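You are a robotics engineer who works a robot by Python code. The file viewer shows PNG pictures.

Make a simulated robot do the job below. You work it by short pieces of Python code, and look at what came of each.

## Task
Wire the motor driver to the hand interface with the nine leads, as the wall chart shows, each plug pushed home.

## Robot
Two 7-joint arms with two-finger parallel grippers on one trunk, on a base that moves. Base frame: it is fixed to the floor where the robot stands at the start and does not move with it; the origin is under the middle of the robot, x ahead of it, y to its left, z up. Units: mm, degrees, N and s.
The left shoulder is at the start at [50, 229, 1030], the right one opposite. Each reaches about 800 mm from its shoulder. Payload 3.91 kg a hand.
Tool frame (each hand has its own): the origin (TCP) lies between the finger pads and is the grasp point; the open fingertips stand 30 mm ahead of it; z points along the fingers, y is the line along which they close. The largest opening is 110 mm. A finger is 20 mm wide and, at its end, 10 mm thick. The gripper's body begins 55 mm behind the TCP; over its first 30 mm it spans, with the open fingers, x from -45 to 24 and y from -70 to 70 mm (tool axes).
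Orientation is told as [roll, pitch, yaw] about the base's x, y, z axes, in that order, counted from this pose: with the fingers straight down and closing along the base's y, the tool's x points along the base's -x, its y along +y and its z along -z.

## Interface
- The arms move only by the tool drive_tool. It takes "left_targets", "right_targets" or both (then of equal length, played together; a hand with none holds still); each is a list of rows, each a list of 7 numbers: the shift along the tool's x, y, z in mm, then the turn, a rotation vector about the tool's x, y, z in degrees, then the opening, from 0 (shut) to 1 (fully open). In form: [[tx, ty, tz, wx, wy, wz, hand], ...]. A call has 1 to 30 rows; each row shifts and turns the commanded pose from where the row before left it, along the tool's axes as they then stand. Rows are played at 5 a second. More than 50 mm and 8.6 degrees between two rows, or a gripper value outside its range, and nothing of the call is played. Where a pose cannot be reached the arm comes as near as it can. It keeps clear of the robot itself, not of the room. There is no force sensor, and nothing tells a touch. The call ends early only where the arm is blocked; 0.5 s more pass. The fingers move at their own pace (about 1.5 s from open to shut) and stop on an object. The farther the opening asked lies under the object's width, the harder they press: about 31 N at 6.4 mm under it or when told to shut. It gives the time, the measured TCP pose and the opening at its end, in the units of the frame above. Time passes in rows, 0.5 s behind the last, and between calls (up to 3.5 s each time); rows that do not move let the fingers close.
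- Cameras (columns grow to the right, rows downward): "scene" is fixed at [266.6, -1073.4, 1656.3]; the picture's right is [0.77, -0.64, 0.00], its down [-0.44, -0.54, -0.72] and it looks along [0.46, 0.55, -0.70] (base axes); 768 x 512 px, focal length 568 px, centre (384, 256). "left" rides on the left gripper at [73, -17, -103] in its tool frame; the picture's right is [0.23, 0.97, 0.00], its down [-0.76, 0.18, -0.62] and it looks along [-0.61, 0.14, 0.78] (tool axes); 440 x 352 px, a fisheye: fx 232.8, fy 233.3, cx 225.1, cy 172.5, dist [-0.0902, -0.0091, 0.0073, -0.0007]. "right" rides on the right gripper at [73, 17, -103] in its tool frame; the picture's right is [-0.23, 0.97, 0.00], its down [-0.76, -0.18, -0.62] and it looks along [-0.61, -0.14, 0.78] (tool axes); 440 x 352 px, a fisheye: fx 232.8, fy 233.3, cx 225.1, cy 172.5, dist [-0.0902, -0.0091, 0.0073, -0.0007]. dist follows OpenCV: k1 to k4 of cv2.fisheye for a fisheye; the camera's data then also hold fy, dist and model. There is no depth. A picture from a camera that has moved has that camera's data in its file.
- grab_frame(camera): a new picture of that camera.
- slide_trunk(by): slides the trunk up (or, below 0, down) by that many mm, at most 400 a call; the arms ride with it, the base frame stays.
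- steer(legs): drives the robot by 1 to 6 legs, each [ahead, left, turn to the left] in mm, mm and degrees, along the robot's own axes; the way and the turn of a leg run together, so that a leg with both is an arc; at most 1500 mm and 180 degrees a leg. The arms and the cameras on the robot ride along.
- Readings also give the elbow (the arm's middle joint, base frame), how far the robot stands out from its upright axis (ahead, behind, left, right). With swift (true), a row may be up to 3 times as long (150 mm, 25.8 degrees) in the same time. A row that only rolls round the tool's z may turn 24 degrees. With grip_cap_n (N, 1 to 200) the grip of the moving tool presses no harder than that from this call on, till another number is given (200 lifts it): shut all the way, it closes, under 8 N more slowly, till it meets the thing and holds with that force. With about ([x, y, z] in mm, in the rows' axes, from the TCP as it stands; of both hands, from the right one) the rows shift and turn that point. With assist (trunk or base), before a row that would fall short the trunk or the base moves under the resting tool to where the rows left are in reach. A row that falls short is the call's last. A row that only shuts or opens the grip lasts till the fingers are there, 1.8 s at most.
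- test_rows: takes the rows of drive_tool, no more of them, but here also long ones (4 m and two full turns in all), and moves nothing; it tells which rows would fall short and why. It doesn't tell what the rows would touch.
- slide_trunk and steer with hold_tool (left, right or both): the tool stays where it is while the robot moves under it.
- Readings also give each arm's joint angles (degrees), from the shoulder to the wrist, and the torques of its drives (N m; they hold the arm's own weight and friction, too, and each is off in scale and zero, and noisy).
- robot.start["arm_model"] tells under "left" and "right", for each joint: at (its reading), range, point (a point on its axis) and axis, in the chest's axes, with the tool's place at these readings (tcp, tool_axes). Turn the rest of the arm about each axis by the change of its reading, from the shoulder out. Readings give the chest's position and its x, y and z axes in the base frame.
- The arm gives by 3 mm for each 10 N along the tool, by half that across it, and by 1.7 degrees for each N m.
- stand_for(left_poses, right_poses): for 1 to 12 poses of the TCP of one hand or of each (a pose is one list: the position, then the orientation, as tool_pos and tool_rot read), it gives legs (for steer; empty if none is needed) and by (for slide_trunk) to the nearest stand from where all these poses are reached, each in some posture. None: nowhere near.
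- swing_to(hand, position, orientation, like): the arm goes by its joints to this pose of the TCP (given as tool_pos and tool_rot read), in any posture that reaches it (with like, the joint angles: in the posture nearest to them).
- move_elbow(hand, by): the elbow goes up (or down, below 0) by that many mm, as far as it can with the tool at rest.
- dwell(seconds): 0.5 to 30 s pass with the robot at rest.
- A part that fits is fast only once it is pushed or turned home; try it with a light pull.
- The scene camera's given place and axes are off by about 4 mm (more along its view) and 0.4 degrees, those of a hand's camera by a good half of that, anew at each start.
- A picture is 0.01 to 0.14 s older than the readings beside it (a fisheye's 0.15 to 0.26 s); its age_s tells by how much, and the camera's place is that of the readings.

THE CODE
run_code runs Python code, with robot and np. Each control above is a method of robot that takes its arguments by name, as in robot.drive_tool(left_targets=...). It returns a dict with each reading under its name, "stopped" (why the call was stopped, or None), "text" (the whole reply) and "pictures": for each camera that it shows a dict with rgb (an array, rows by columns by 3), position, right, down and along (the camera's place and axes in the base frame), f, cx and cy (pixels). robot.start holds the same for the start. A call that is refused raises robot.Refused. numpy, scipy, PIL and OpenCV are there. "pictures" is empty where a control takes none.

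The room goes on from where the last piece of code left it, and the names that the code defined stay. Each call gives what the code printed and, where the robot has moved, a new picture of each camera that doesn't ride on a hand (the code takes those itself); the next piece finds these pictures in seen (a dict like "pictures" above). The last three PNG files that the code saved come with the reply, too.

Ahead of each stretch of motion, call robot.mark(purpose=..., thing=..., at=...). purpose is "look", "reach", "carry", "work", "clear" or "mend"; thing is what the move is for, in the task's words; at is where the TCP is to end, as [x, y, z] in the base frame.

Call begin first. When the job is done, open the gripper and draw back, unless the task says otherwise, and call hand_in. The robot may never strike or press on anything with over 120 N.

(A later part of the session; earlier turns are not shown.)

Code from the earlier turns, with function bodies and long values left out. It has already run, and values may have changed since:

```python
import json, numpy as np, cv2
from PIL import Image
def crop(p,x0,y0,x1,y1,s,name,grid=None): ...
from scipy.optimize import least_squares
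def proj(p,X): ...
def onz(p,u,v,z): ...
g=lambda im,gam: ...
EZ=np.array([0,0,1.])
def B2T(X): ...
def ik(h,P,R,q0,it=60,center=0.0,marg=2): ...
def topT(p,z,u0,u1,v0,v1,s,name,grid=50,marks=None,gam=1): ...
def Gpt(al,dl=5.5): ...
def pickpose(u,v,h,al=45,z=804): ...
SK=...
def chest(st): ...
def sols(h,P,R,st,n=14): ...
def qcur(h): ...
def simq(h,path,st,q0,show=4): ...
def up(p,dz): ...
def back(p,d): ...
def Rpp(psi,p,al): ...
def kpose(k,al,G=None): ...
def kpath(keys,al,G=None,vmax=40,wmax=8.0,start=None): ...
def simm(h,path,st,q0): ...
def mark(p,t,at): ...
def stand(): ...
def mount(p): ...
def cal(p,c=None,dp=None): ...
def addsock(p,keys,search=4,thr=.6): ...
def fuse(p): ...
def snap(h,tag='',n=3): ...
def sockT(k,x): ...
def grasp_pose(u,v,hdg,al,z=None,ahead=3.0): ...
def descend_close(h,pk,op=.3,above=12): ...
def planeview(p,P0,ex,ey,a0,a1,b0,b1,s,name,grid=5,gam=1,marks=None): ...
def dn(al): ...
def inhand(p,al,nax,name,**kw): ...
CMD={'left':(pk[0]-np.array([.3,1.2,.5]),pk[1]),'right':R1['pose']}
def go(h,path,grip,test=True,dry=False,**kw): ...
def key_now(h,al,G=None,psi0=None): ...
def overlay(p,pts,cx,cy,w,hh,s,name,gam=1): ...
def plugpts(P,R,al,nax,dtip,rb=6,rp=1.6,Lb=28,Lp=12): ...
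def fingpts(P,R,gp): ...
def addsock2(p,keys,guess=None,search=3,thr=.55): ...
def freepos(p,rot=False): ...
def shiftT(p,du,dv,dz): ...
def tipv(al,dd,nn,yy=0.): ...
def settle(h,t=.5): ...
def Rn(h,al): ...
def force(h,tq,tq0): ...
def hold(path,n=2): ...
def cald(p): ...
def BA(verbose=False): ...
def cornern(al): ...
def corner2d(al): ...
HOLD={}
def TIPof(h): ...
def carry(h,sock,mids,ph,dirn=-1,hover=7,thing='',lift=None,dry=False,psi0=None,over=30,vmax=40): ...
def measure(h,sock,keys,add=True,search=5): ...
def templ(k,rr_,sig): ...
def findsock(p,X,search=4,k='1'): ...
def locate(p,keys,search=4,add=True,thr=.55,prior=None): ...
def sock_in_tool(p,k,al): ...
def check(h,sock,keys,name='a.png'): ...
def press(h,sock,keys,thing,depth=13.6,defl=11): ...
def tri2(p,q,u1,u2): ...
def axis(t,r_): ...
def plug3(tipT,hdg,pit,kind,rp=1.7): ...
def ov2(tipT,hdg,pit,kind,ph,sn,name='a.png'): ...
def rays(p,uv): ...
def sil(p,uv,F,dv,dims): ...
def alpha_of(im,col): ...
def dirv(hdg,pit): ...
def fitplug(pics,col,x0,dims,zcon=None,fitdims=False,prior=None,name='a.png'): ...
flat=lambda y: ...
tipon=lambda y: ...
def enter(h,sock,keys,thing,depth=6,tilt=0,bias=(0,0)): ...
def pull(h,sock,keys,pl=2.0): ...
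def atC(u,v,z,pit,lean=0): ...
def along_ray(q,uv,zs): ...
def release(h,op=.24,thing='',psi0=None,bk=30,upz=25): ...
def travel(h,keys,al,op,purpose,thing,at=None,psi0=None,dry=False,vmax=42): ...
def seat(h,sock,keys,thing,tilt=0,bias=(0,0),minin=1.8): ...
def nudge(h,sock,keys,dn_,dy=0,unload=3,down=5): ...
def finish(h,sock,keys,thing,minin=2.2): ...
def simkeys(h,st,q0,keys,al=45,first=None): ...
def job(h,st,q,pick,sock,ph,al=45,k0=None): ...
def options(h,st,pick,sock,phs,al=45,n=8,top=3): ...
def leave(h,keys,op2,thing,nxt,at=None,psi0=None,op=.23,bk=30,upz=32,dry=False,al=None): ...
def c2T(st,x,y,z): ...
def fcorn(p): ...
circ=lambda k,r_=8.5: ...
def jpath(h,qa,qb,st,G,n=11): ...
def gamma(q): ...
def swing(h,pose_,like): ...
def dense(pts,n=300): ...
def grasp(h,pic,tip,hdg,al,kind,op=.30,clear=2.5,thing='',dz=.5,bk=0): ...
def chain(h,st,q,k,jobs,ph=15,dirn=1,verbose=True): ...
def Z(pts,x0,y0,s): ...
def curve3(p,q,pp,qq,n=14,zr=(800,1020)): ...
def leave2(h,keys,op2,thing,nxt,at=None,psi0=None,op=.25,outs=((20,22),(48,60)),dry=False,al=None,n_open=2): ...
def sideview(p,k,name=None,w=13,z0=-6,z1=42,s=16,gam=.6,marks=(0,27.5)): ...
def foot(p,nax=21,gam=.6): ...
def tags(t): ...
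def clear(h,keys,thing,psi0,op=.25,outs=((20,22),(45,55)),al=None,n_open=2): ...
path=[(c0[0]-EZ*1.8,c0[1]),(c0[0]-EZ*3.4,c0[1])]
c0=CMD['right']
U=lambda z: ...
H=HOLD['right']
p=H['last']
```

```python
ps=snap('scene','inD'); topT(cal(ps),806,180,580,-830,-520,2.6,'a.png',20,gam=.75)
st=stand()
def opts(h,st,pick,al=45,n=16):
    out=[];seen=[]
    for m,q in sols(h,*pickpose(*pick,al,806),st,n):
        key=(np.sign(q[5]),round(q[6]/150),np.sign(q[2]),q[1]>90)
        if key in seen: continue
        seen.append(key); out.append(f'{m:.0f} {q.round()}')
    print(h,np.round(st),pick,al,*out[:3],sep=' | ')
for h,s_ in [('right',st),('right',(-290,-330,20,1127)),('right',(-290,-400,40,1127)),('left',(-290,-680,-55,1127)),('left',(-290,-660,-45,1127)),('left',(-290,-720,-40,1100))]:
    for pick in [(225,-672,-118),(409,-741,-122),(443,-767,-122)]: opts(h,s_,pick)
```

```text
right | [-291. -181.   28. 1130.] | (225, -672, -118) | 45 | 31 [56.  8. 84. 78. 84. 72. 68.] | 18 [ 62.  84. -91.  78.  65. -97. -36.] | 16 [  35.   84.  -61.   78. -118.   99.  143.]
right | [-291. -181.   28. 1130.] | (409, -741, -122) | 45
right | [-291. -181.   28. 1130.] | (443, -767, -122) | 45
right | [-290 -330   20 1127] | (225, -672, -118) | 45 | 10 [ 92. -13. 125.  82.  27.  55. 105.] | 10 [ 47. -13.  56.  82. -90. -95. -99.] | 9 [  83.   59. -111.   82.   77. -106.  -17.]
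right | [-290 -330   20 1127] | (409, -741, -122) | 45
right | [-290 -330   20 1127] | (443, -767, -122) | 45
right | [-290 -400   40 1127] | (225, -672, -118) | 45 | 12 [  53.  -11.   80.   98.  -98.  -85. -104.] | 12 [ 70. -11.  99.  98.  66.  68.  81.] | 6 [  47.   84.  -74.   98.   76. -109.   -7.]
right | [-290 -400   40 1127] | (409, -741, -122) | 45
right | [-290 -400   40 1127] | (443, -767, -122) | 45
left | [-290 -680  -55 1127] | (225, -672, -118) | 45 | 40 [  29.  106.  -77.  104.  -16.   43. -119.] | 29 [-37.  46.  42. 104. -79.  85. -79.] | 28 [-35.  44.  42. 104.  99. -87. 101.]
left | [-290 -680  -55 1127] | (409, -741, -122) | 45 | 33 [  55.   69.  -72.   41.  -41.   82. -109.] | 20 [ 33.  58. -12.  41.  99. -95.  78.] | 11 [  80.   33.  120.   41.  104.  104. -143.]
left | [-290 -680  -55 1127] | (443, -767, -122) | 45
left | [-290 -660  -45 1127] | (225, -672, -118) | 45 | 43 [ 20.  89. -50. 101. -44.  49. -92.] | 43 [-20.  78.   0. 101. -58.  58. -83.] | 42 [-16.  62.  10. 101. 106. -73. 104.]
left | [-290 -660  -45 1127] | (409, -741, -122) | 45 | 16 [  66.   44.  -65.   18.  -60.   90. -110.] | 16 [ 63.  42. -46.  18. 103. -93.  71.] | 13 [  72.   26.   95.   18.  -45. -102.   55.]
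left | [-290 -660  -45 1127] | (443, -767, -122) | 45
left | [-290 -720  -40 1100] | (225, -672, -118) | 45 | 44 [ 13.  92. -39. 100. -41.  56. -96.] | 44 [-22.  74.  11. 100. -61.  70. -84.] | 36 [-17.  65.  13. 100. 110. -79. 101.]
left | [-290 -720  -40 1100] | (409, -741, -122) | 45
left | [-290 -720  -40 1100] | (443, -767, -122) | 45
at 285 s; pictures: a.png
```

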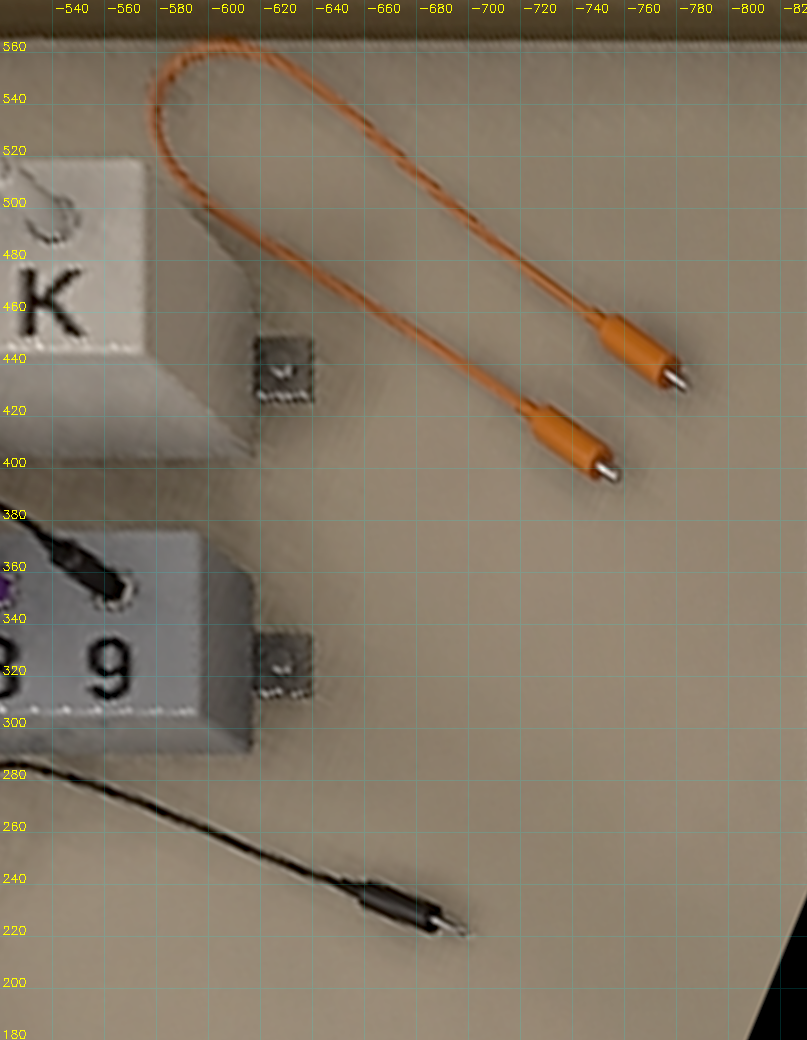

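```python
pa_=[o for o in tags('afterC') if o['cam']=='right'][-1]; sa_=[o for o in tags('afterC') if o['cam']=='scene'][-1]
crop(g(pa_['rgb'],.8),130,20,260,165,8,'a.png',10); crop(g(sa_['rgb'],.7),425,240,550,335,10,'b.png',10)
```

```text
at 285 s; pictures: a.png, b.png
```

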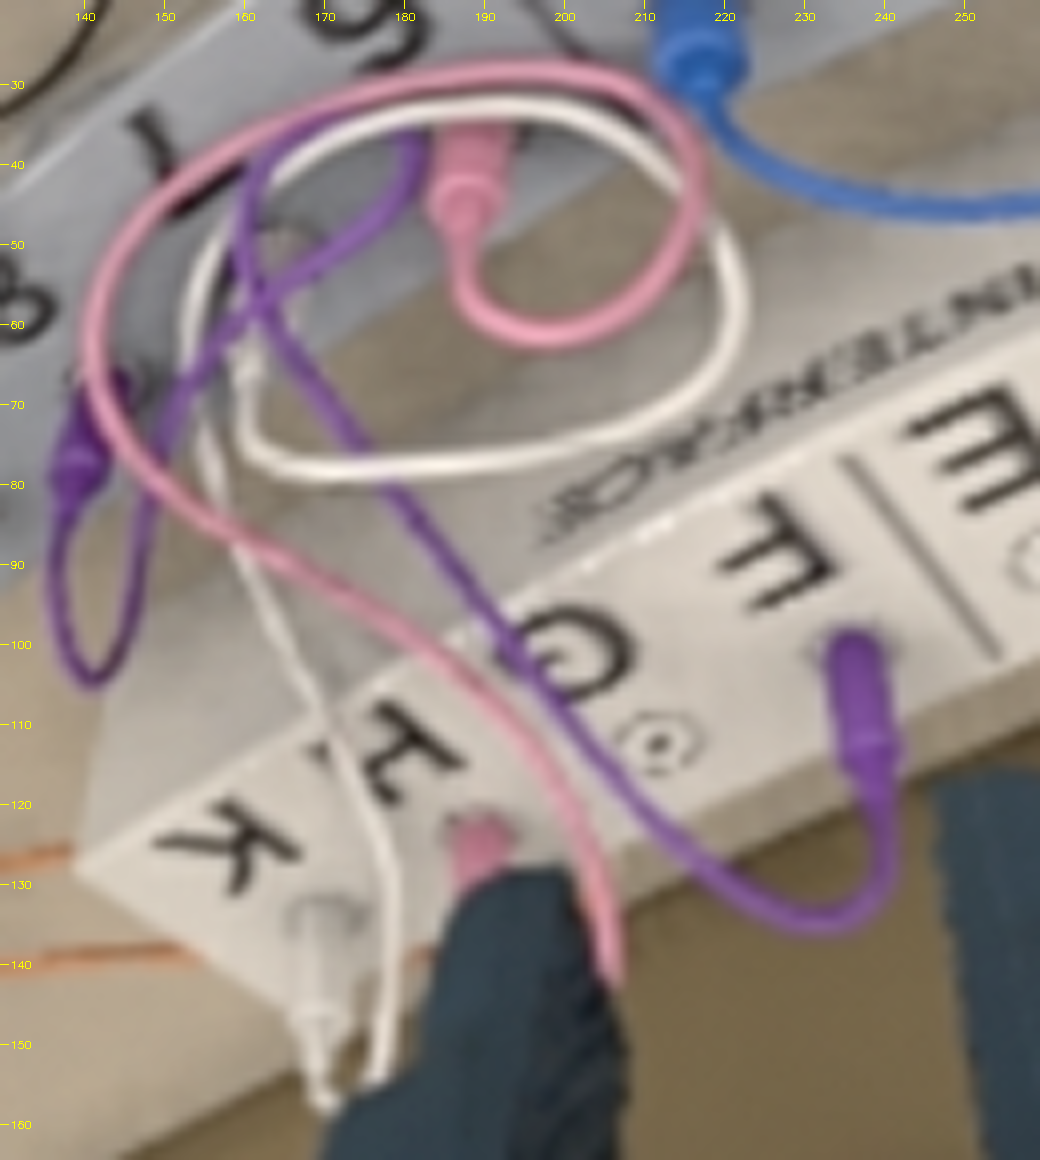

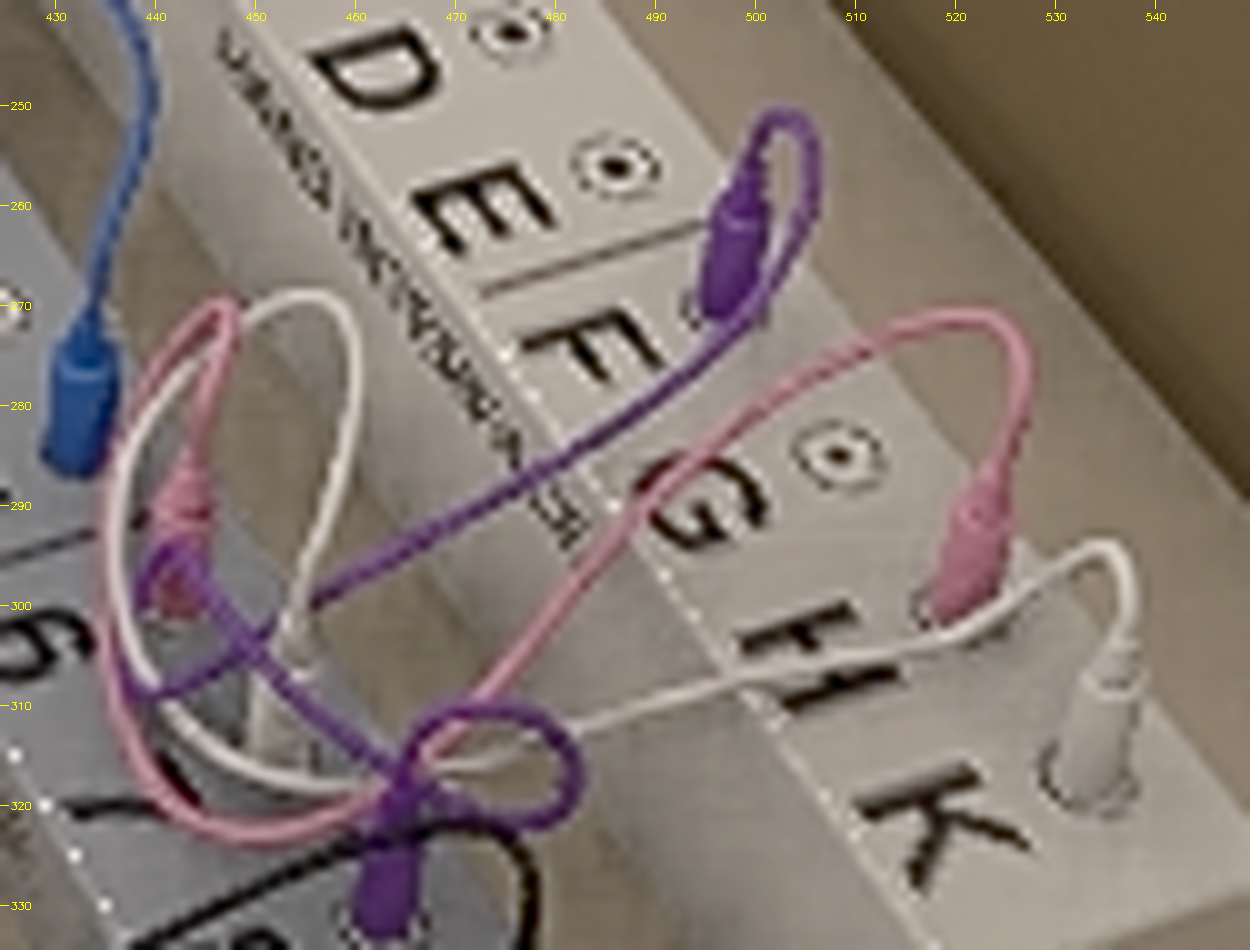

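```python
print(curve3(pa_,sa_,Z([(878,800),(885,880),(830,922),(760,905),(650,810),(520,660),(400,500),(290,350)],130,20,8),Z([(748,170),(762,128),(795,120),(812,175),(790,265),(720,350),(600,430),(450,520),(320,600),(250,650)],425,240,10),12).round())
print(curve3(pa_,sa_,Z([(612,980),(595,880),(540,770),(440,660),(300,570),(170,495),(100,390)],130,20,8),Z([(1005,440),(1022,370),(975,318),(860,350),(720,440),(600,560),(480,700),(390,790),(270,835),(170,810)],425,240,10),10).round())
st=stand(); q0=qcur('right')
for ks in ([(400,-400,985,195,88),(330,-450,1030,150,110),(280,-560,1010,0,100),(245,-640,930,-80,30),(233,-667,885,-108,3),(231,-673,851,-110,0)],):
    print(simkeys('right',st,q0,[key_now('right',45,psi0=195)]+ks))
C,Rc=chest(st); G_=Gpt(45)
kc=(392,-392,990,195,88); qa,e=ik('right',Rc.T@(kpose(kc,45)[0]-C),Rc.T@kpose(kc,45)[1],q0,it=50,center=.1); print(qa.round())
for kt in [(233,-667,900,-110,3),(250,-630,960,-120,25),(290,-560,1000,-140,50),(330,-480,1020,-155,75)]:
    pt_=kpose(kt,45); q,e=ik('right',Rc.T@(pt_[0]-C),Rc.T@pt_[1],np.array([70,80,-90,85,60,-90,0.]),it=80,center=.1)
    print(kt,q.round(),round(e,1),jpath('right',qa,q,st,G_,9).round().astype(int).tolist())
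```

```text
[[ 450. -459.  913.    1.]
 [ 460. -466.  922.    0.]
 [ 453. -477.  929.    0.]
 [ 445. -487.  921.    0.]
 [ 435. -492.  912.    0.]
 [ 421. -494.  906.    0.]
 [ 408. -495.  900.    0.]
 [ 393. -495.  896.    0.]
 [ 379. -496.  890.    0.]
 [ 366. -495.  885.    0.]
 [ 352. -495.  879.    0.]
 [ 339. -496.  872.    0.]]
[[ 450. -514.  925.    0.]
 [ 440. -509.  914.    0.]
 [ 427. -507.  905.    0.]
 [ 414. -508.  896.    0.]
 [ 400. -511.  889.    0.]
 [ 386. -516.  883.    0.]
 [ 372. -522.  878.    0.]
 [ 358. -529.  874.    0.]
 [ 343. -533.  868.    0.]
 [ 328. -531.  860.    0.]]
{'m': 2, 'e': np.float64(17.8), 'ok': True, 'jump': 41, 'q': array([ 130.,   58., -145.,  101., -116.,  113.,  -45.])}
[  75.   91.  -73.  108. -113.   56. -143.]
(233, -667, 900, -110, 3) [  57.   94.  -71.   90.   62. -106.  -47.] 0.0 [[392, -392, 990, 47], [391, -329, 1012, 35], [410, -312, 1064, 16], [448, -352, 1109, 0], [481, -439, 1116, -5], [483, -543, 1076, 3], [436, -630, 1003, 20], [344, -672, 933, 39], [233, -667, 900, 48]]
(250, -630, 960, -120, 25) [  57.   97.  -55.   86.   80. -107.  -45.] 0.0 [[392, -392, 990, 47], [394, -331, 1030, 33], [417, -323, 1103, 12], [455, -378, 1165, -5], [485, -478, 1181, -10], [482, -584, 1138, 2], [434, -653, 1060, 25], [349, -664, 987, 52], [250, -630, 960, 70]]
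(290, -560, 1000, -140, 50) [ 69.  98. -57.  87.  94. -98. -22.] 0.0 [[392, -392, 990, 47], [391, -329, 1037, 33], [411, -318, 1118, 11], [447, -370, 1190, -7], [478, -464, 1212, -11], [482, -558, 1172, 3], [449, -610, 1095, 27], [379, -605, 1024, 57], [290, -560, 1000, 85]]
(330, -480, 1020, -155, 75) [ 79. 102. -68. 103.  93. -71.   4.] 0.0 [[392, -392, 990, 47], [376, -326, 1025, 37], [377, -298, 1093, 17], [397, -316, 1162, 0], [427, -373, 1198, -8], [448, -441, 1186, -2], [443, -492, 1133, 15], [403, -504, 1066, 38], [330, -480, 1020, 60]]
at 285 s; pictures: none, as the robot has not moved
```

```python
s1=[o for o in tags('now') if o['cam']=='scene'][-1]; s2_=[o for o in tags('stand3') if o['cam']=='scene'][-1]; s0=[o for o in tags('stand2') if o['cam']=='scene'][-1]
crop(g(s1['rgb'],.5),130,350,330,512,5,'a.png',20); crop(g(s2_['rgb'],.5),90,290,330,512,5,'b.png',20); crop(g(s1['rgb'],.45),480,400,700,512,5,'c.png',20)
```

```text
at 285 s; pictures: a.png, b.png, c.png
```

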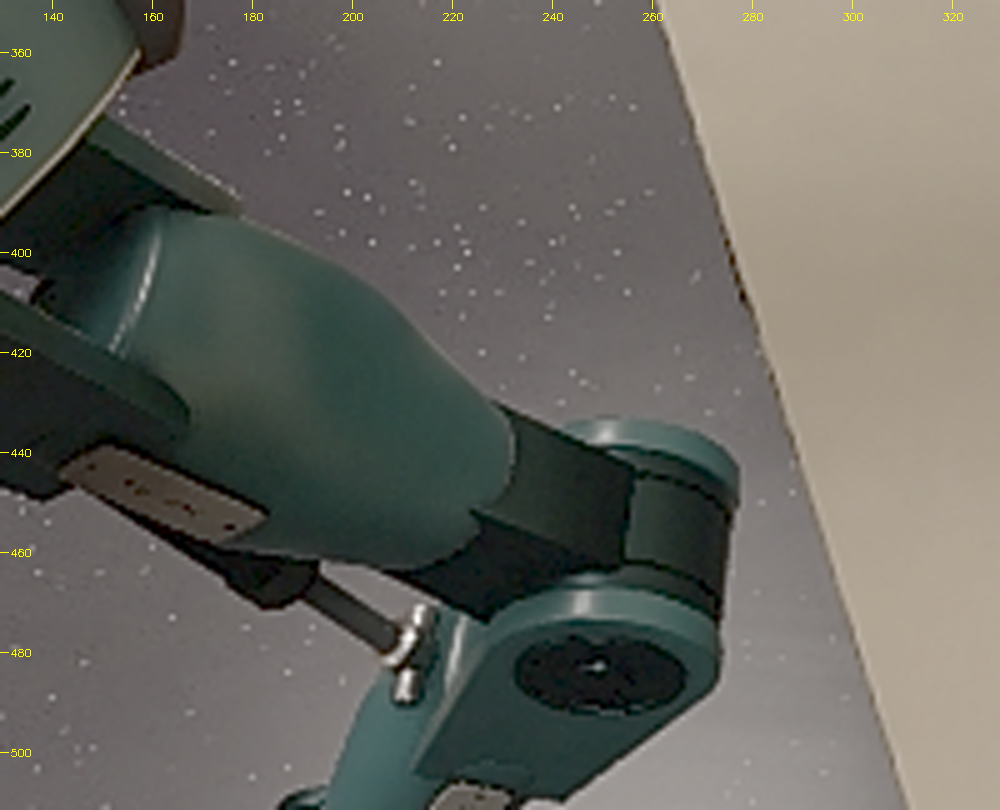

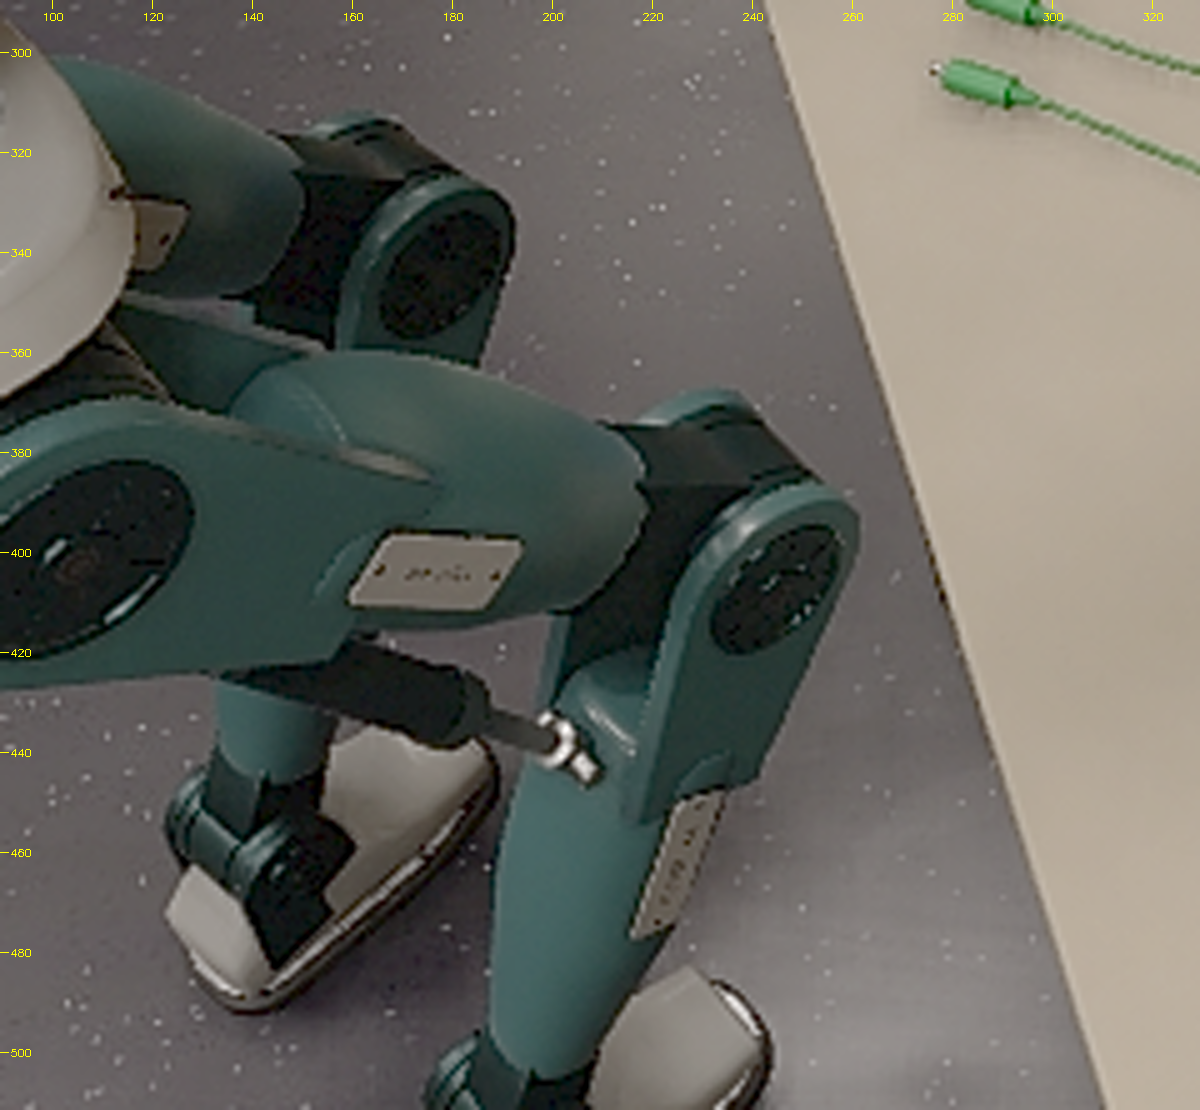

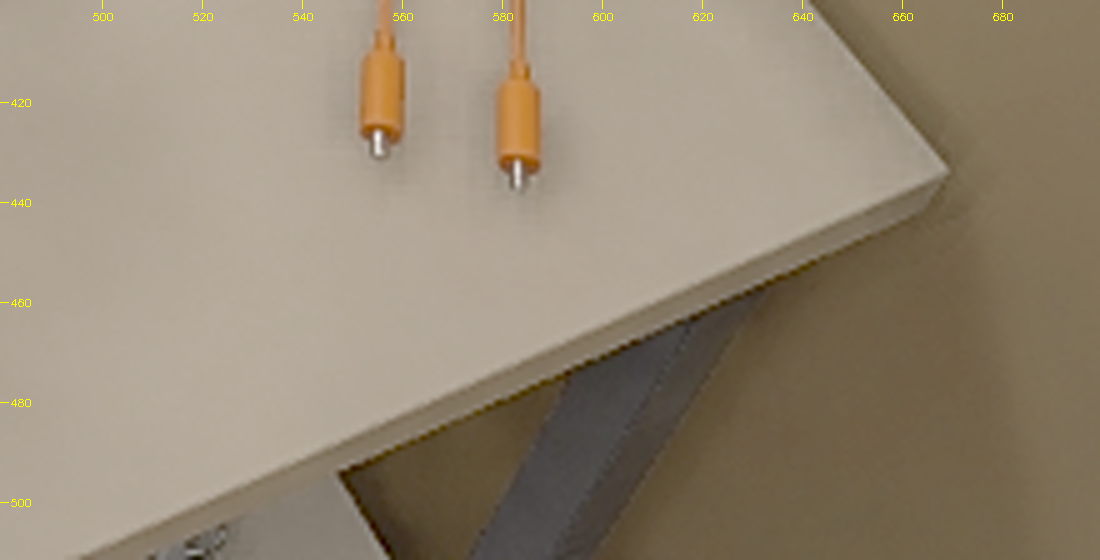

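```python
def cpt(st_,x): C_,R_=chest((st_[0],st_[1],st_[2],0)); return C_+R_@x
sA=(-287,-490,-24.9); sB=(-291.5,-181,27.6)
f=lambda x:np.r_[proj(cal(s1),cpt(sA,x[:3]))-(249.3,483),proj(cal(s2_),cpt(sB,x[:3]))-(177.6,344),proj(cal(s2_),cpt(sB,np.array([x[0],x[3],x[2]])))-(244.5,407)]
s_=least_squares(f,[250,60,450,-160]); print(s_.x.round(),s_.fun.round(1))
x=s_.x; f2=lambda r_:proj(cal(s2_),cpt(sB,np.array([x[0]+r_[0],x[3],x[2]])))[0]-261.5; print('knee radius',least_squares(f2,[50]).x)
print('rear leg',[B2T(onz(cal(s1),*uv,z)).round() for uv in [(593,474),(617,464),(633,457)] for z in (600,650,700)])
for h,s_ in [('left',(-290,-640,-68,1127)),('left',(-290,-640,-68,1070)),('left',(-290,-660,-62,1070)),('right',(-290,-560,65,1070))]:
    for pick,al in [((231,-673,-110),45),((410,-740,-124),45),((410,-740,-124),52),((444,-766,-127),55)]: opts(h,s_,pick,al)
```

```text
[ 154.  101.  436. -182.] [ 0.   0.  -1.3  1.4  1.1 -1.3]
knee radius [50.59]
rear leg [array([ 515., -781.,  600.]), array([ 489., -796.,  650.]), array([ 463., -810.,  700.]), array([ 570., -783.,  600.]), array([ 542., -797.,  650.]), array([ 513., -811.,  700.]), array([ 608., -783.,  600.]), array([ 578., -797.,  650.]), array([ 547., -811.,  700.])]
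left | [-290 -640  -68 1127] | (231, -673, -110) | 45 | 27 [  59.  120. -110.  110.  -15.   37. -117.] | 25 [-40.  27.  60. 110.  92. -90. 107.] | 24 [-42.  28.  59. 110. -87.  88. -73.]
left | [-290 -640  -68 1127] | (410, -740, -124) | 45 | 37 [  23.   83.  -51.   47.  -29.   78. -113.] | 28 [  -1.   72.    1.   47.  -59.   87. -104.] | 23 [  1.  67.  11.  47. 110. -92.  78.]
left | [-290 -640  -68 1127] | (410, -740, -124) | 52 | 43 [  42.   87.  -73.   54.  -32.   72. -109.] | 34 [  -8.   76.    2.   54.  -60.   81. -100.] | 27 [ -5.  69.  14.  54. 106. -88.  83.]
left | [-290 -640  -68 1127] | (444, -766, -127) | 55 | 32 [  54.   74.  -73.   34.  -46.   83. -110.] | 28 [ 41.  72. -44.  34. 118. -87.  73.] | 13 [  74.   43.  110.   34.  -68. -102.   42.]
left | [-290 -640  -68 1070] | (231, -673, -110) | 45 | 29 [ 126.   38.  115.  115. -105.  -82.   -1.] | 20 [  58.  127. -101.  115.  -22.   42. -106.] | 15 [ -20.  132.  -71.  115. -126.  -57.   12.]
left | [-290 -640  -68 1070] | (410, -740, -124) | 45 | 36 [ -10.   91.  -18.   54.  -26.   79. -110.] | 31 [ -21.   83.   10.   54.  -43.   84. -102.] | 22 [ -8.  72.  20.  54. 114. -93.  84.]
left | [-290 -640  -68 1070] | (410, -740, -124) | 52 | 41 [   1.   95.  -31.   60.  -30.   74. -105.] | 30 [-23.  79.  22.  60. -59.  85. -94.] | 24 [-13.  73.  23.  60. 109. -91.  89.]
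left | [-290 -640  -68 1070] | (444, -766, -127) | 55 | 30 [  66.   80.  -79.   42.  -48.   85. -104.] | 26 [ 44.  78. -45.  42. 119. -89.  79.] | 15 [  92.   43.  118.   42.   88.  100. -141.]
left | [-290 -660  -62 1070] | (231, -673, -110) | 45 | 28 [ 123.   33.  119.  114. -104.  -83.    0.] | 26 [  46.  121.  -90.  114.  -15.   41. -110.] | 24 [-41.  37.  60. 114. -81.  91. -66.]
left | [-290 -660  -62 1070] | (410, -740, -124) | 45 | 30 [  36.   82.  -48.   51.  -43.   85. -103.] | 23 [ 47.  83. -62.  51. 141. -84.  76.] | 10 [  94.   39.  121.   51.  -90. -105.   32.]
left | [-290 -660  -62 1070] | (410, -740, -124) | 52 | 36 [  67.   85.  -83.   57.  -44.   79. -100.] | 32 [ 28.  82. -35.  57. 126. -83.  84.] | 18 [ -48.  105.    8.   57.  -16.   72. -112.]
left | [-290 -660  -62 1070] | (444, -766, -127) | 55 | 28 [  75.   72.  -88.   38.  -49.   87. -105.] | 21 [ 52.  69. -42.  38. 107. -94.  79.] | 11 [  87.   37.  110.   38.  -79. -104.   42.]
right | [-290 -560   65 1070] | (231, -673, -110) | 45 | 17 [ 72.  -6.  97. 114.  67.  73.  73.] | 17 [  70.   -6.   95.  114. -111.  -75. -108.] | 6 [143.  38. 141. 114. 133. -54. -15.]
right | [-290 -560   65 1070] | (410, -740, -124) | 45 | 30 [ 81.  39. 106.  53.  44.  85. 103.] | 19 [-47. 109. -18.  53. -58.  91. 145.] | 17 [-40. 101.  -8.  53. 106. -98. -31.]
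right | [-290 -560   65 1070] | (410, -740, -124) | 52 | 30 [ 79.  37. 100.  59.  58.  85.  96.] | 24 [  70.   37.   93.   59. -110.  -91.  -88.] | 22 [-10. 101. -34.  59. 106. -93. -30.]
right | [-290 -560   65 1070] | (444, -766, -127) | 55 | 29 [ 83.  51. 108.  41.  49.  86. 105.] | 24 [-41. 101. -12.  41. -64.  91. 139.] | 19 [-36.  96.  -3.  41. 102. -96. -39.]
at 285 s; pictures: none, as the robot has not moved
```

```python
print('bench at the right',[B2T(onz(cal([o for o in tags('now') if o['cam']=='right'][-1]),*uv,0)).round() for uv in [(62,92),(165,192)]])
st=stand(); k=c2T(st,420,-430,-70); print(k.round())
r=clear('right',[(*k,195,82)],'green lead',195,op=.25,outs=((20,24),(45,62)))
ps=snap('scene','afterD'); crop(g(ps['rgb'],.7),360,160,560,350,6,'a.png',20)
p=snap('right','afterD'); crop(g(p['rgb'],.8),0,0,440,260,3,'b.png',20)
```

```text
bench at the right [array([ -772., -2071.,     0.]), array([  450., -2090.,     0.])]
[ 281. -368. 1060.]
{'m': 17, 'e': np.float64(0.0), 'ok': True, 'jump': 8, 'q': array([  78.,   96.,  -58.,  127., -102.,   79., -136.])}
test ok 7
t=287.4 rows=10 errT=[-2.8 -0.2 -1.1] ang=0.19 gap=27.8 q=[  84.   96.  -64.  127. -103.   79. -136.] tq=[3.46, 0.87, 3.78, -1.0, -0.35, -0.56, -0.05]
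at 287 s; pictures: scene, a.png, b.png
```

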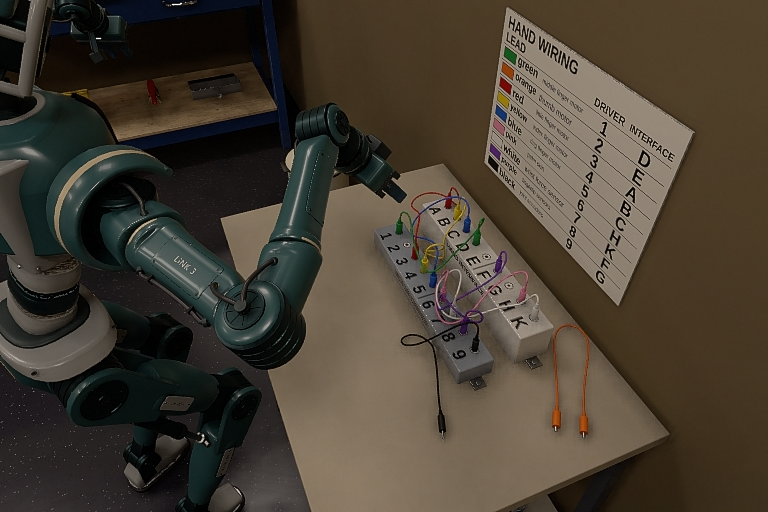

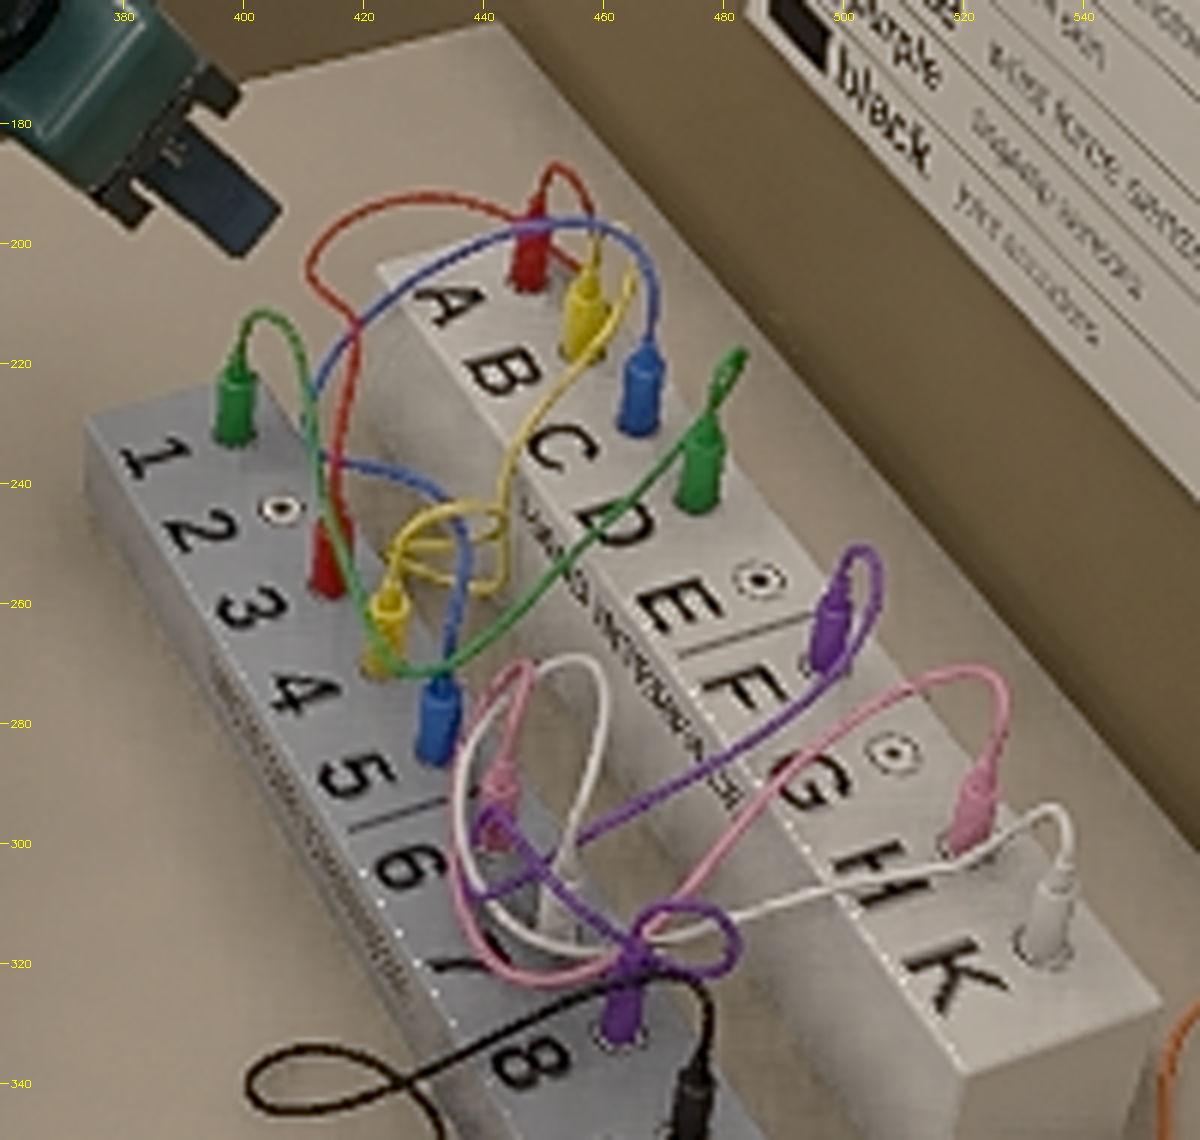

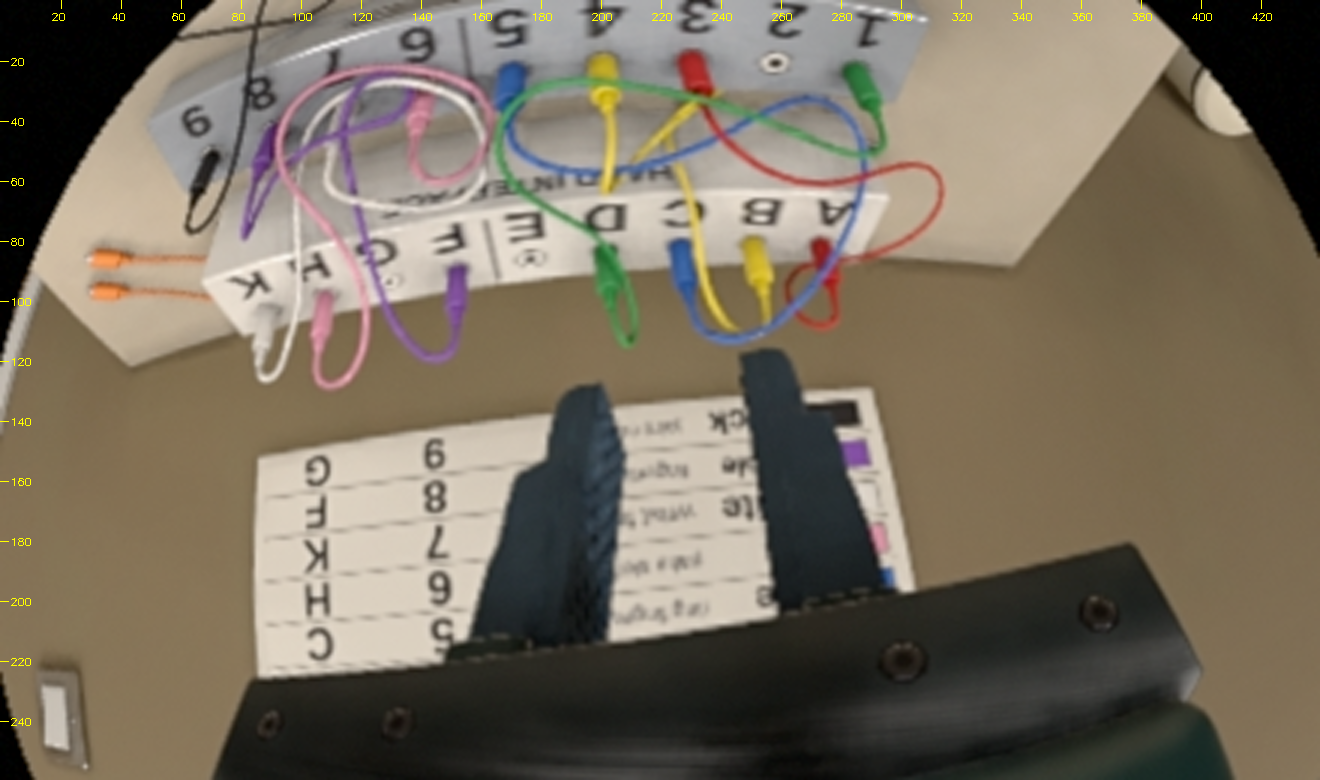

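```python
GREEN=curve3(p,ps,Z([(878,120),(880,148),(850,153),(790,128),(700,95),(610,82),(535,92),(500,135),(515,185),(570,225),(610,255)],0,0,3),Z([(238,355),(250,318),(280,322),(303,380),(318,470),(345,570),(385,650),(430,675),(500,625),(590,535),(680,440)],360,160,6),14); print(GREEN.round())
def iopts(h,st,sock,ph,al=45,n=16):
    out=[];seen=[]; s=SK[sock]
    for m,q in sols(h,*kpose((s[0],s[1],s[2]+20,180+ph,90),al),st,n):
        key=(np.sign(q[5]),round(q[6]/150),np.sign(q[0]),q[1]>90)
        if key in seen: continue
        seen.append(key); out.append(f'{m:.0f} {q.round()}')
    print(sock,ph,*out[:3],sep=' | ')
for s_ in [(-293,-650,-65,1127),(-293,-650,-58,1100)]:
    print(s_)
    for sock,phs in (('G',(0,20)),('E',(5,25)),('2',(10,30,45))):
        for ph in phs: iopts('left',s_,sock,ph,50)
    opts('left',s_,(231,-673,-110),45); opts('left',s_,(410,-740,-124),50); opts('left',s_,(444,-766,-127),55)
```

```text
[[ 340. -244.  877.    0.]
 [ 357. -251.  887.    0.]
 [ 352. -276.  886.    0.]
 [ 347. -295.  876.    0.]
 [ 342. -315.  869.    0.]
 [ 338. -336.  865.    0.]
 [ 334. -357.  863.    0.]
 [ 332. -378.  860.    0.]
 [ 329. -399.  866.    2.]
 [ 337. -415.  877.    0.]
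 [ 353. -418.  891.    0.]
 [ 377. -407.  896.    0.]
 [ 404. -389.  892.    0.]
 [ 436. -371.  889.    0.]]
(-293, -650, -65, 1127)
G | 0 | 32 [ 56.  20.  99. 112. -16. -81. -63.] | 19 [ 53. 128. -98. 112.  20. -32. 109.] | 18 [111.  35. 112. 112. 146.  57.  66.]
G | 20 | 32 [ 64.  12.  97. 112. -32. -60. -46.] | 26 [ 51. 121. -91. 112.  33. -55. 115.] | 17 [ 85.  17. 107. 112. 147.  49. 111.]
E | 5 | 38 [  97.   42.  108.  106.  -34.  -66. -101.] | 18 [ -33.  129.  -81.  106.  -40.  -43. -136.] | 13 [  60.  134. -106.  106.   21.  -25.  104.]
E | 25 | 37 [ 32.  21.  91. 107. -20. -74. -21.] | 17 [ 88.  31. 108. 107. 147.  49. 105.] | 12 [ -43.  135.  -70.  107.  -13.  -30. -137.]
2 | 10 | 35 [ -31.  112. -102.  108.  -43.  -67. -134.] | 31 [-29.   8. 103. 108.  41. -70. -13.] | 30 [ -12.  115. -113.  108.  134.   61.   39.]
2 | 30 | 26 [ 35.  29. 121. 114.  -9. -78. -51.] | 9 [119.  59. 103. 114. 155.  56.  62.] | 7 [-26. 119. -95. 114. 157.  49.  41.]
2 | 45 | 29 [ 67.  37. 118. 114. -25. -55. -62.] | 5 [  38.  131. -114.  114. -159.   45.  -28.]
left | [-293 -650  -65 1127] | (231, -673, -110) | 45 | 32 [  37.  115.  -95.  109.    3.   36. -131.] | 26 [-39.  30.  57. 109.  92. -89. 107.] | 25 [-41.  31.  56. 109. -86.  87. -73.]
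left | [-293 -650  -65 1127] | (410, -740, -124) | 50 | 40 [  51.   82.  -79.   50.  -34.   75. -110.] | 34 [ 14.  77. -23.  50. 126. -81.  77.] | 27 [ 28.  81. -48.  50. 137. -78.  73.]
left | [-293 -650  -65 1127] | (444, -766, -127) | 55 | 27 [  52.   68.  -57.   29.  -60.   88. -109.] | 24 [ 45.  66. -37.  29. 105. -91.  72.] | 15 [  76.   43.  114.   29.  107.  100. -136.]
(-293, -650, -58, 1100)
G | 0 | 31 [ 62.  12.  91. 113. -22. -80. -62.] | 31 [ 79.  13.  99. 113. -29. -73. -77.] | 25 [ 58. 122. -89. 113.  33. -40.  91.]
G | 20 | 32 [ 53. 114. -80. 112.  38. -63. 105.] | 27 [ 73.   4.  93. 112. -40. -56. -47.] | 26 [-19.  41.  50. 112.   8. -89.  47.]
E | 5 | 36 [ 80.  26. 101. 108. -30. -74. -81.] | 25 [116.  34. 108. 108. 139.  54.  69.] | 19 [ 44. 128. -90. 108.  26. -27. 107.]
E | 25 | 35 [ 41.  17.  81. 109. -27. -76. -21.] | 23 [  38.  122.  -80.  109. -141.   49.  -66.] | 23 [ 94.  19. 105. 109. 141.  45. 108.]
2 | 10 | 30 [-27.  13.  95. 114.  38. -76.  -7.] | 23 [ -32.  124.  -93.  114.  -45.  -61. -138.] | 20 [  -2.  127. -105.  114.  133.   48.   27.]
2 | 30 | 26 [ 55.  27. 110. 118. -18. -76. -61.] | 26 [ 79.  35. 112. 118. -24. -68. -83.] | 8 [  55.  139. -110.  118.   17.  -42.  124.]
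2 | 45 | 26 [ 46.  19. 103. 118. -28. -67. -32.] | 14 [ 81.  29. 110. 118. 150.  50. 113.] | 13 [  54.  134. -105.  118.   31.  -56.  127.]
left | [-293 -650  -58 1100] | (231, -673, -110) | 45 | 34 [  45.  111.  -87.  110.  -20.   38. -106.] | 31 [  86.  114. -114.  110.  133.  -47.   94.] | 29 [-37.  42.  48. 110. -84.  84. -67.]
left | [-293 -650  -58 1100] | (410, -740, -124) | 50 | 34 [  57.   73.  -69.   48.  -49.   81. -101.] | 28 [ 40.  69. -36.  48. 114. -87.  83.] | 15 [  88.   31.  120.   48.   94.  100. -144.]
left | [-293 -650  -58 1100] | (444, -766, -127) | 55 | 20 [  64.   56.  -51.   22.  -77.   94. -108.] | 20 [ 66.  57. -58.  22. 108. -93.  72.]
at 287 s; pictures: none, as the robot has not moved
```

```python
def run(h,st,q,segs):
    for name,keys,al in segs:
        o=simm(h,kpath(keys,al),st,q); q=o['q']; print('  ',name,o['m'],o['e'],o['ok'],'jump',o['jump'],q)
    return q
def segs_for(k_start,phG,phE,ph2,al1=52,al2=55,black=True):
    G_,E_,S2=SK['G'],SK['E'],SK['2']; out=[]; k=k_start
    if black:
        out+=[('to k1',[k,(240,-680,900,-112,8),(231,-673,806,-110,0)],45),
         ('k1>G',[(231,-673,806,-110,0),(235,-665,850,-112,5),(340,-590,1000,-140,50),(450,-502,985,phG-180,90),(*G_[:2],G_[2]+22,phG-180,90)],45)]
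        k=(410,-510,960,phG-180,90)
        out+=[('out',[(*G_[:2],G_[2]+22,phG-180,90),k],45)]; k=(*k[:4],k[4]+al1-45)
    out+=[('to o1',[k,(400,-660,1000,-140,40),(410,-738,880,-124,2),(410,-740,806,-124,0)],al1),
      ('o1>E',[(410,-740,806,-124,0),(412,-735,860,-126,5),(465,-620,985,-145,55),(480,-480,975,phE-180,88),(*E_[:2],E_[2]+60,phE-180,90),(*E_[:2],E_[2]+20,phE-180,90)],al1),
      ('to o2',[(*E_[:2],E_[2]+20,phE-180,90),(410,-425,960,phE-180,90),(430,-650,1010,-140,40),(450,-745,880,-118,2),(450,-748,806,-118,0)],al2),
      ('o2>2',[(450,-748,806,-118,0),(450,-742,870,-120,5),(450,-600,1050,-140,50),(400,-400,1030,ph2-180,80),(*S2[:2],S2[2]+80,ph2-180,90),(*S2[:2],S2[2]+20,ph2-180,90)],al2)]
    return out
for s_ in [(-293,-650,-62,1127),(-293,-690,-58,1100)]:
  for ph in [(-10,-5,0),(10,15,25)]:
    print('left',s_,ph); run('left',s_,qcur('left'),segs_for((*c2T(s_,420,430,-70),-140+s_[2],82),*ph))
for s_ in [(-291,-560,65,1090),(-291,-520,60,1090),(-291,-580,55,1070)]:
  for ph in [(20,20,25),(35,35,40)]:
    C,Rc=chest(s_); k=(400,-640,1000,-150,55); pt_=kpose(k,52); q,e=ik('right',Rc.T@(pt_[0]-C),Rc.T@pt_[1],np.array([50,95,-70,80,70,-85,0.]),it=80,center=.1)
    print('right',s_,ph,q.round()); run('right',s_,q,segs_for(k,*ph,black=False))
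```

```text
left (-293, -650, -62, 1127) (-10, -5, 0)
   to k1 2 0.0 True jump 14 [  75.  115. -114.  108.  -34.   41. -100.]
   k1>G 11 0.0 True jump 13 [  63.  128.  -97.  108. -134.   25. -109.]
   out 9 0.0 True jump 6 [  56.  138.  -86.  120. -125.   29. -112.]
   to o1 2 27.2 True jump 26 [ -64.  118.   -8.   54.   19.   67. -131.]
   o1>E 3 0.0 True jump 14 [  81.  137. -109.  104. -142.   22. -115.]
   to o2 2 40.0 True jump 21 [ -64.  112.    8.   48.   -1.   64. -115.]
   o2>2 2 34.1 True jump 1 [ -64.  113.    8.   47.   -1.   65. -115.]
left (-293, -650, -62, 1127) (10, 15, 25)
   to k1 2 0.0 True jump 14 [  75.  115. -114.  108.  -34.   41. -100.]
   k1>G 16 0.0 True jump 13 [  50.  122.  -87.  111. -140.   44.  -80.]
   out 15 0.0 True jump 6 [  50.  132.  -79.  123. -132.   50.  -85.]
   to o1 2 27.3 True jump 26 [ -64.  118.   -8.   54.   19.   67. -131.]
   o1>E 3 0.0 True jump 15 [  61.  128. -102.  108. -156.   41.  -72.]
   to o2 2 40.4 True jump 23 [ -64.  112.    8.   48.   -1.   64. -115.]
   o2>2 2 34.5 True jump 1 [ -64.  113.    8.   47.   -1.   65. -115.]
left (-293, -690, -58, 1100) (-10, -5, 0)
   to k1 2 0.0 True jump 14 [  76.  118. -109.  109.  -38.   48.  -97.]
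   k1>G 13 0.0 True jump 12 [  54.  128.  -90.  106. -122.   21. -119.]
   out 7 0.0 True jump 6 [  45.  140.  -80.  117. -113.   21. -120.]
   to o1 2 1.4 True jump 29 [ -64.  117.    0.   52.    9.   72. -127.]
   o1>E 9 0.0 True jump 13 [  69.  134. -103.  101. -133.   16. -118.]
   to o2 2 17.0 True jump 26 [ -64.  121.   -6.   46.   16.   71. -122.]
   o2>2 2 23.0 True jump 32 [ 125.  145.  -76.  109. -120.   83. -170.]
left (-293, -690, -58, 1100) (10, 15, 25)
   to k1 2 0.0 True jump 14 [  76.  118. -109.  109.  -38.   48.  -97.]
   k1>G 16 0.0 True jump 12 [  50.  123.  -83.  110. -134.   42.  -90.]
   out 13 0.0 True jump 6 [  51.  134.  -75.  121. -125.   48.  -95.]
   to o1 2 1.4 True jump 20 [ -64.  117.    0.   52.    9.   72. -127.]
   o1>E 9 0.0 True jump 13 [  61.  129.  -97.  107. -149.   38.  -82.]
   to o2 2 18.0 True jump 26 [ -64.  121.   -7.   46.   17.   71. -122.]
   o2>2 2 19.8 False jump 50 [ 158.  145.  -83.  116. -159.   99. -170.]
right (-291, -560, 65, 1090) (20, 20, 25) [ 69. 126. -63. 100. 100. -81.  13.]
   to o1 16 0.0 True jump 10 [ -6.  96. -32.  57.  99. -95. -29.]
   o1>E 22 0.0 True jump 18 [ 47.  97. -64. 110.  34. -55.  85.]
   to o2 13 0.3 True jump 23 [  -3.   85.  -12.   46.   74. -102.  -42.]
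   o2>2 19 0.0 True jump 18 [ 26.  67. -37. 115.  13. -81.  81.]
right (-291, -560, 65, 1090) (35, 35, 40) [ 69. 126. -63. 100. 100. -81.  13.]
   to o1 16 0.0 True jump 10 [ -6.  96. -32.  57.  99. -95. -29.]
   o1>E 22 0.0 True jump 14 [ 56. 103. -75. 108.  40. -36.  70.]
   to o2 16 0.3 True jump 25 [-47.  97.   4.  46. 102. -90. -41.]
   o2>2 20 0.0 True jump 28 [ 32.  80. -49. 117.  19. -59.  82.]
right (-291, -520, 60, 1090) (20, 20, 25) [ 66. 123. -61.  98. 101. -81.   9.]
   to o1 16 0.0 True jump 16 [-41.  99.  -1.  54. 102. -93. -32.]
   o1>E 19 0.0 True jump 19 [ 43.  96. -59. 110.  34. -53.  82.]
   to o2 3 0.1 True jump 21 [-63. 105.   6.  41. 115. -85. -46.]
   o2>2 16 0.0 True jump 25 [ 26.  65. -37. 118.  13. -79.  79.]
right (-291, -520, 60, 1090) (35, 35, 40) [ 66. 123. -61.  98. 101. -81.   9.]
   to o1 16 0.0 True jump 16 [-41.  99.  -1.  54. 102. -93. -32.]
   o1>E 19 0.0 True jump 20 [ 52. 101. -70. 108.  42. -34.  66.]
   to o2 3 0.1 True jump 22 [-63. 105.   6.  41. 115. -85. -46.]
   o2>2 16 0.0 True jump 25 [ 29.  79. -46. 119.  19. -58.  78.]
right (-291, -580, 55, 1070) (20, 20, 25) [ 48. 109. -37.  97.  99. -85.  20.]
   to o1 4 0.0 True jump 14 [-62. 117.   8.  53. 120. -91. -30.]
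   o1>E 11 0.0 True jump 24 [-43. 119.  18. 102.  42. -47.  99.]
   to o2 2 16.2 True jump 20 [-64. 124.  -7.  46. 135. -82. -43.]
   o2>2 2 0.0 True jump 14 [-63. 139.  35. 105.  37. -61. 120.]
right (-291, -580, 55, 1070) (35, 35, 40) [ 48. 109. -37.  97.  99. -85.  20.]
   to o1 4 0.0 True jump 14 [-62. 117.   8.  53. 120. -91. -30.]
   o1>E 11 0.0 True jump 15 [ 24.  72. -19. 101.  41. -57.  44.]
   to o2 2 16.2 True jump 19 [-64. 124.  -7.  46. 135. -82. -43.]
   o2>2 2 0.0 True jump 13 [-59. 132.  29. 107.  26. -46. 114.]
at 287 s; pictures: none, as the robot has not moved
```

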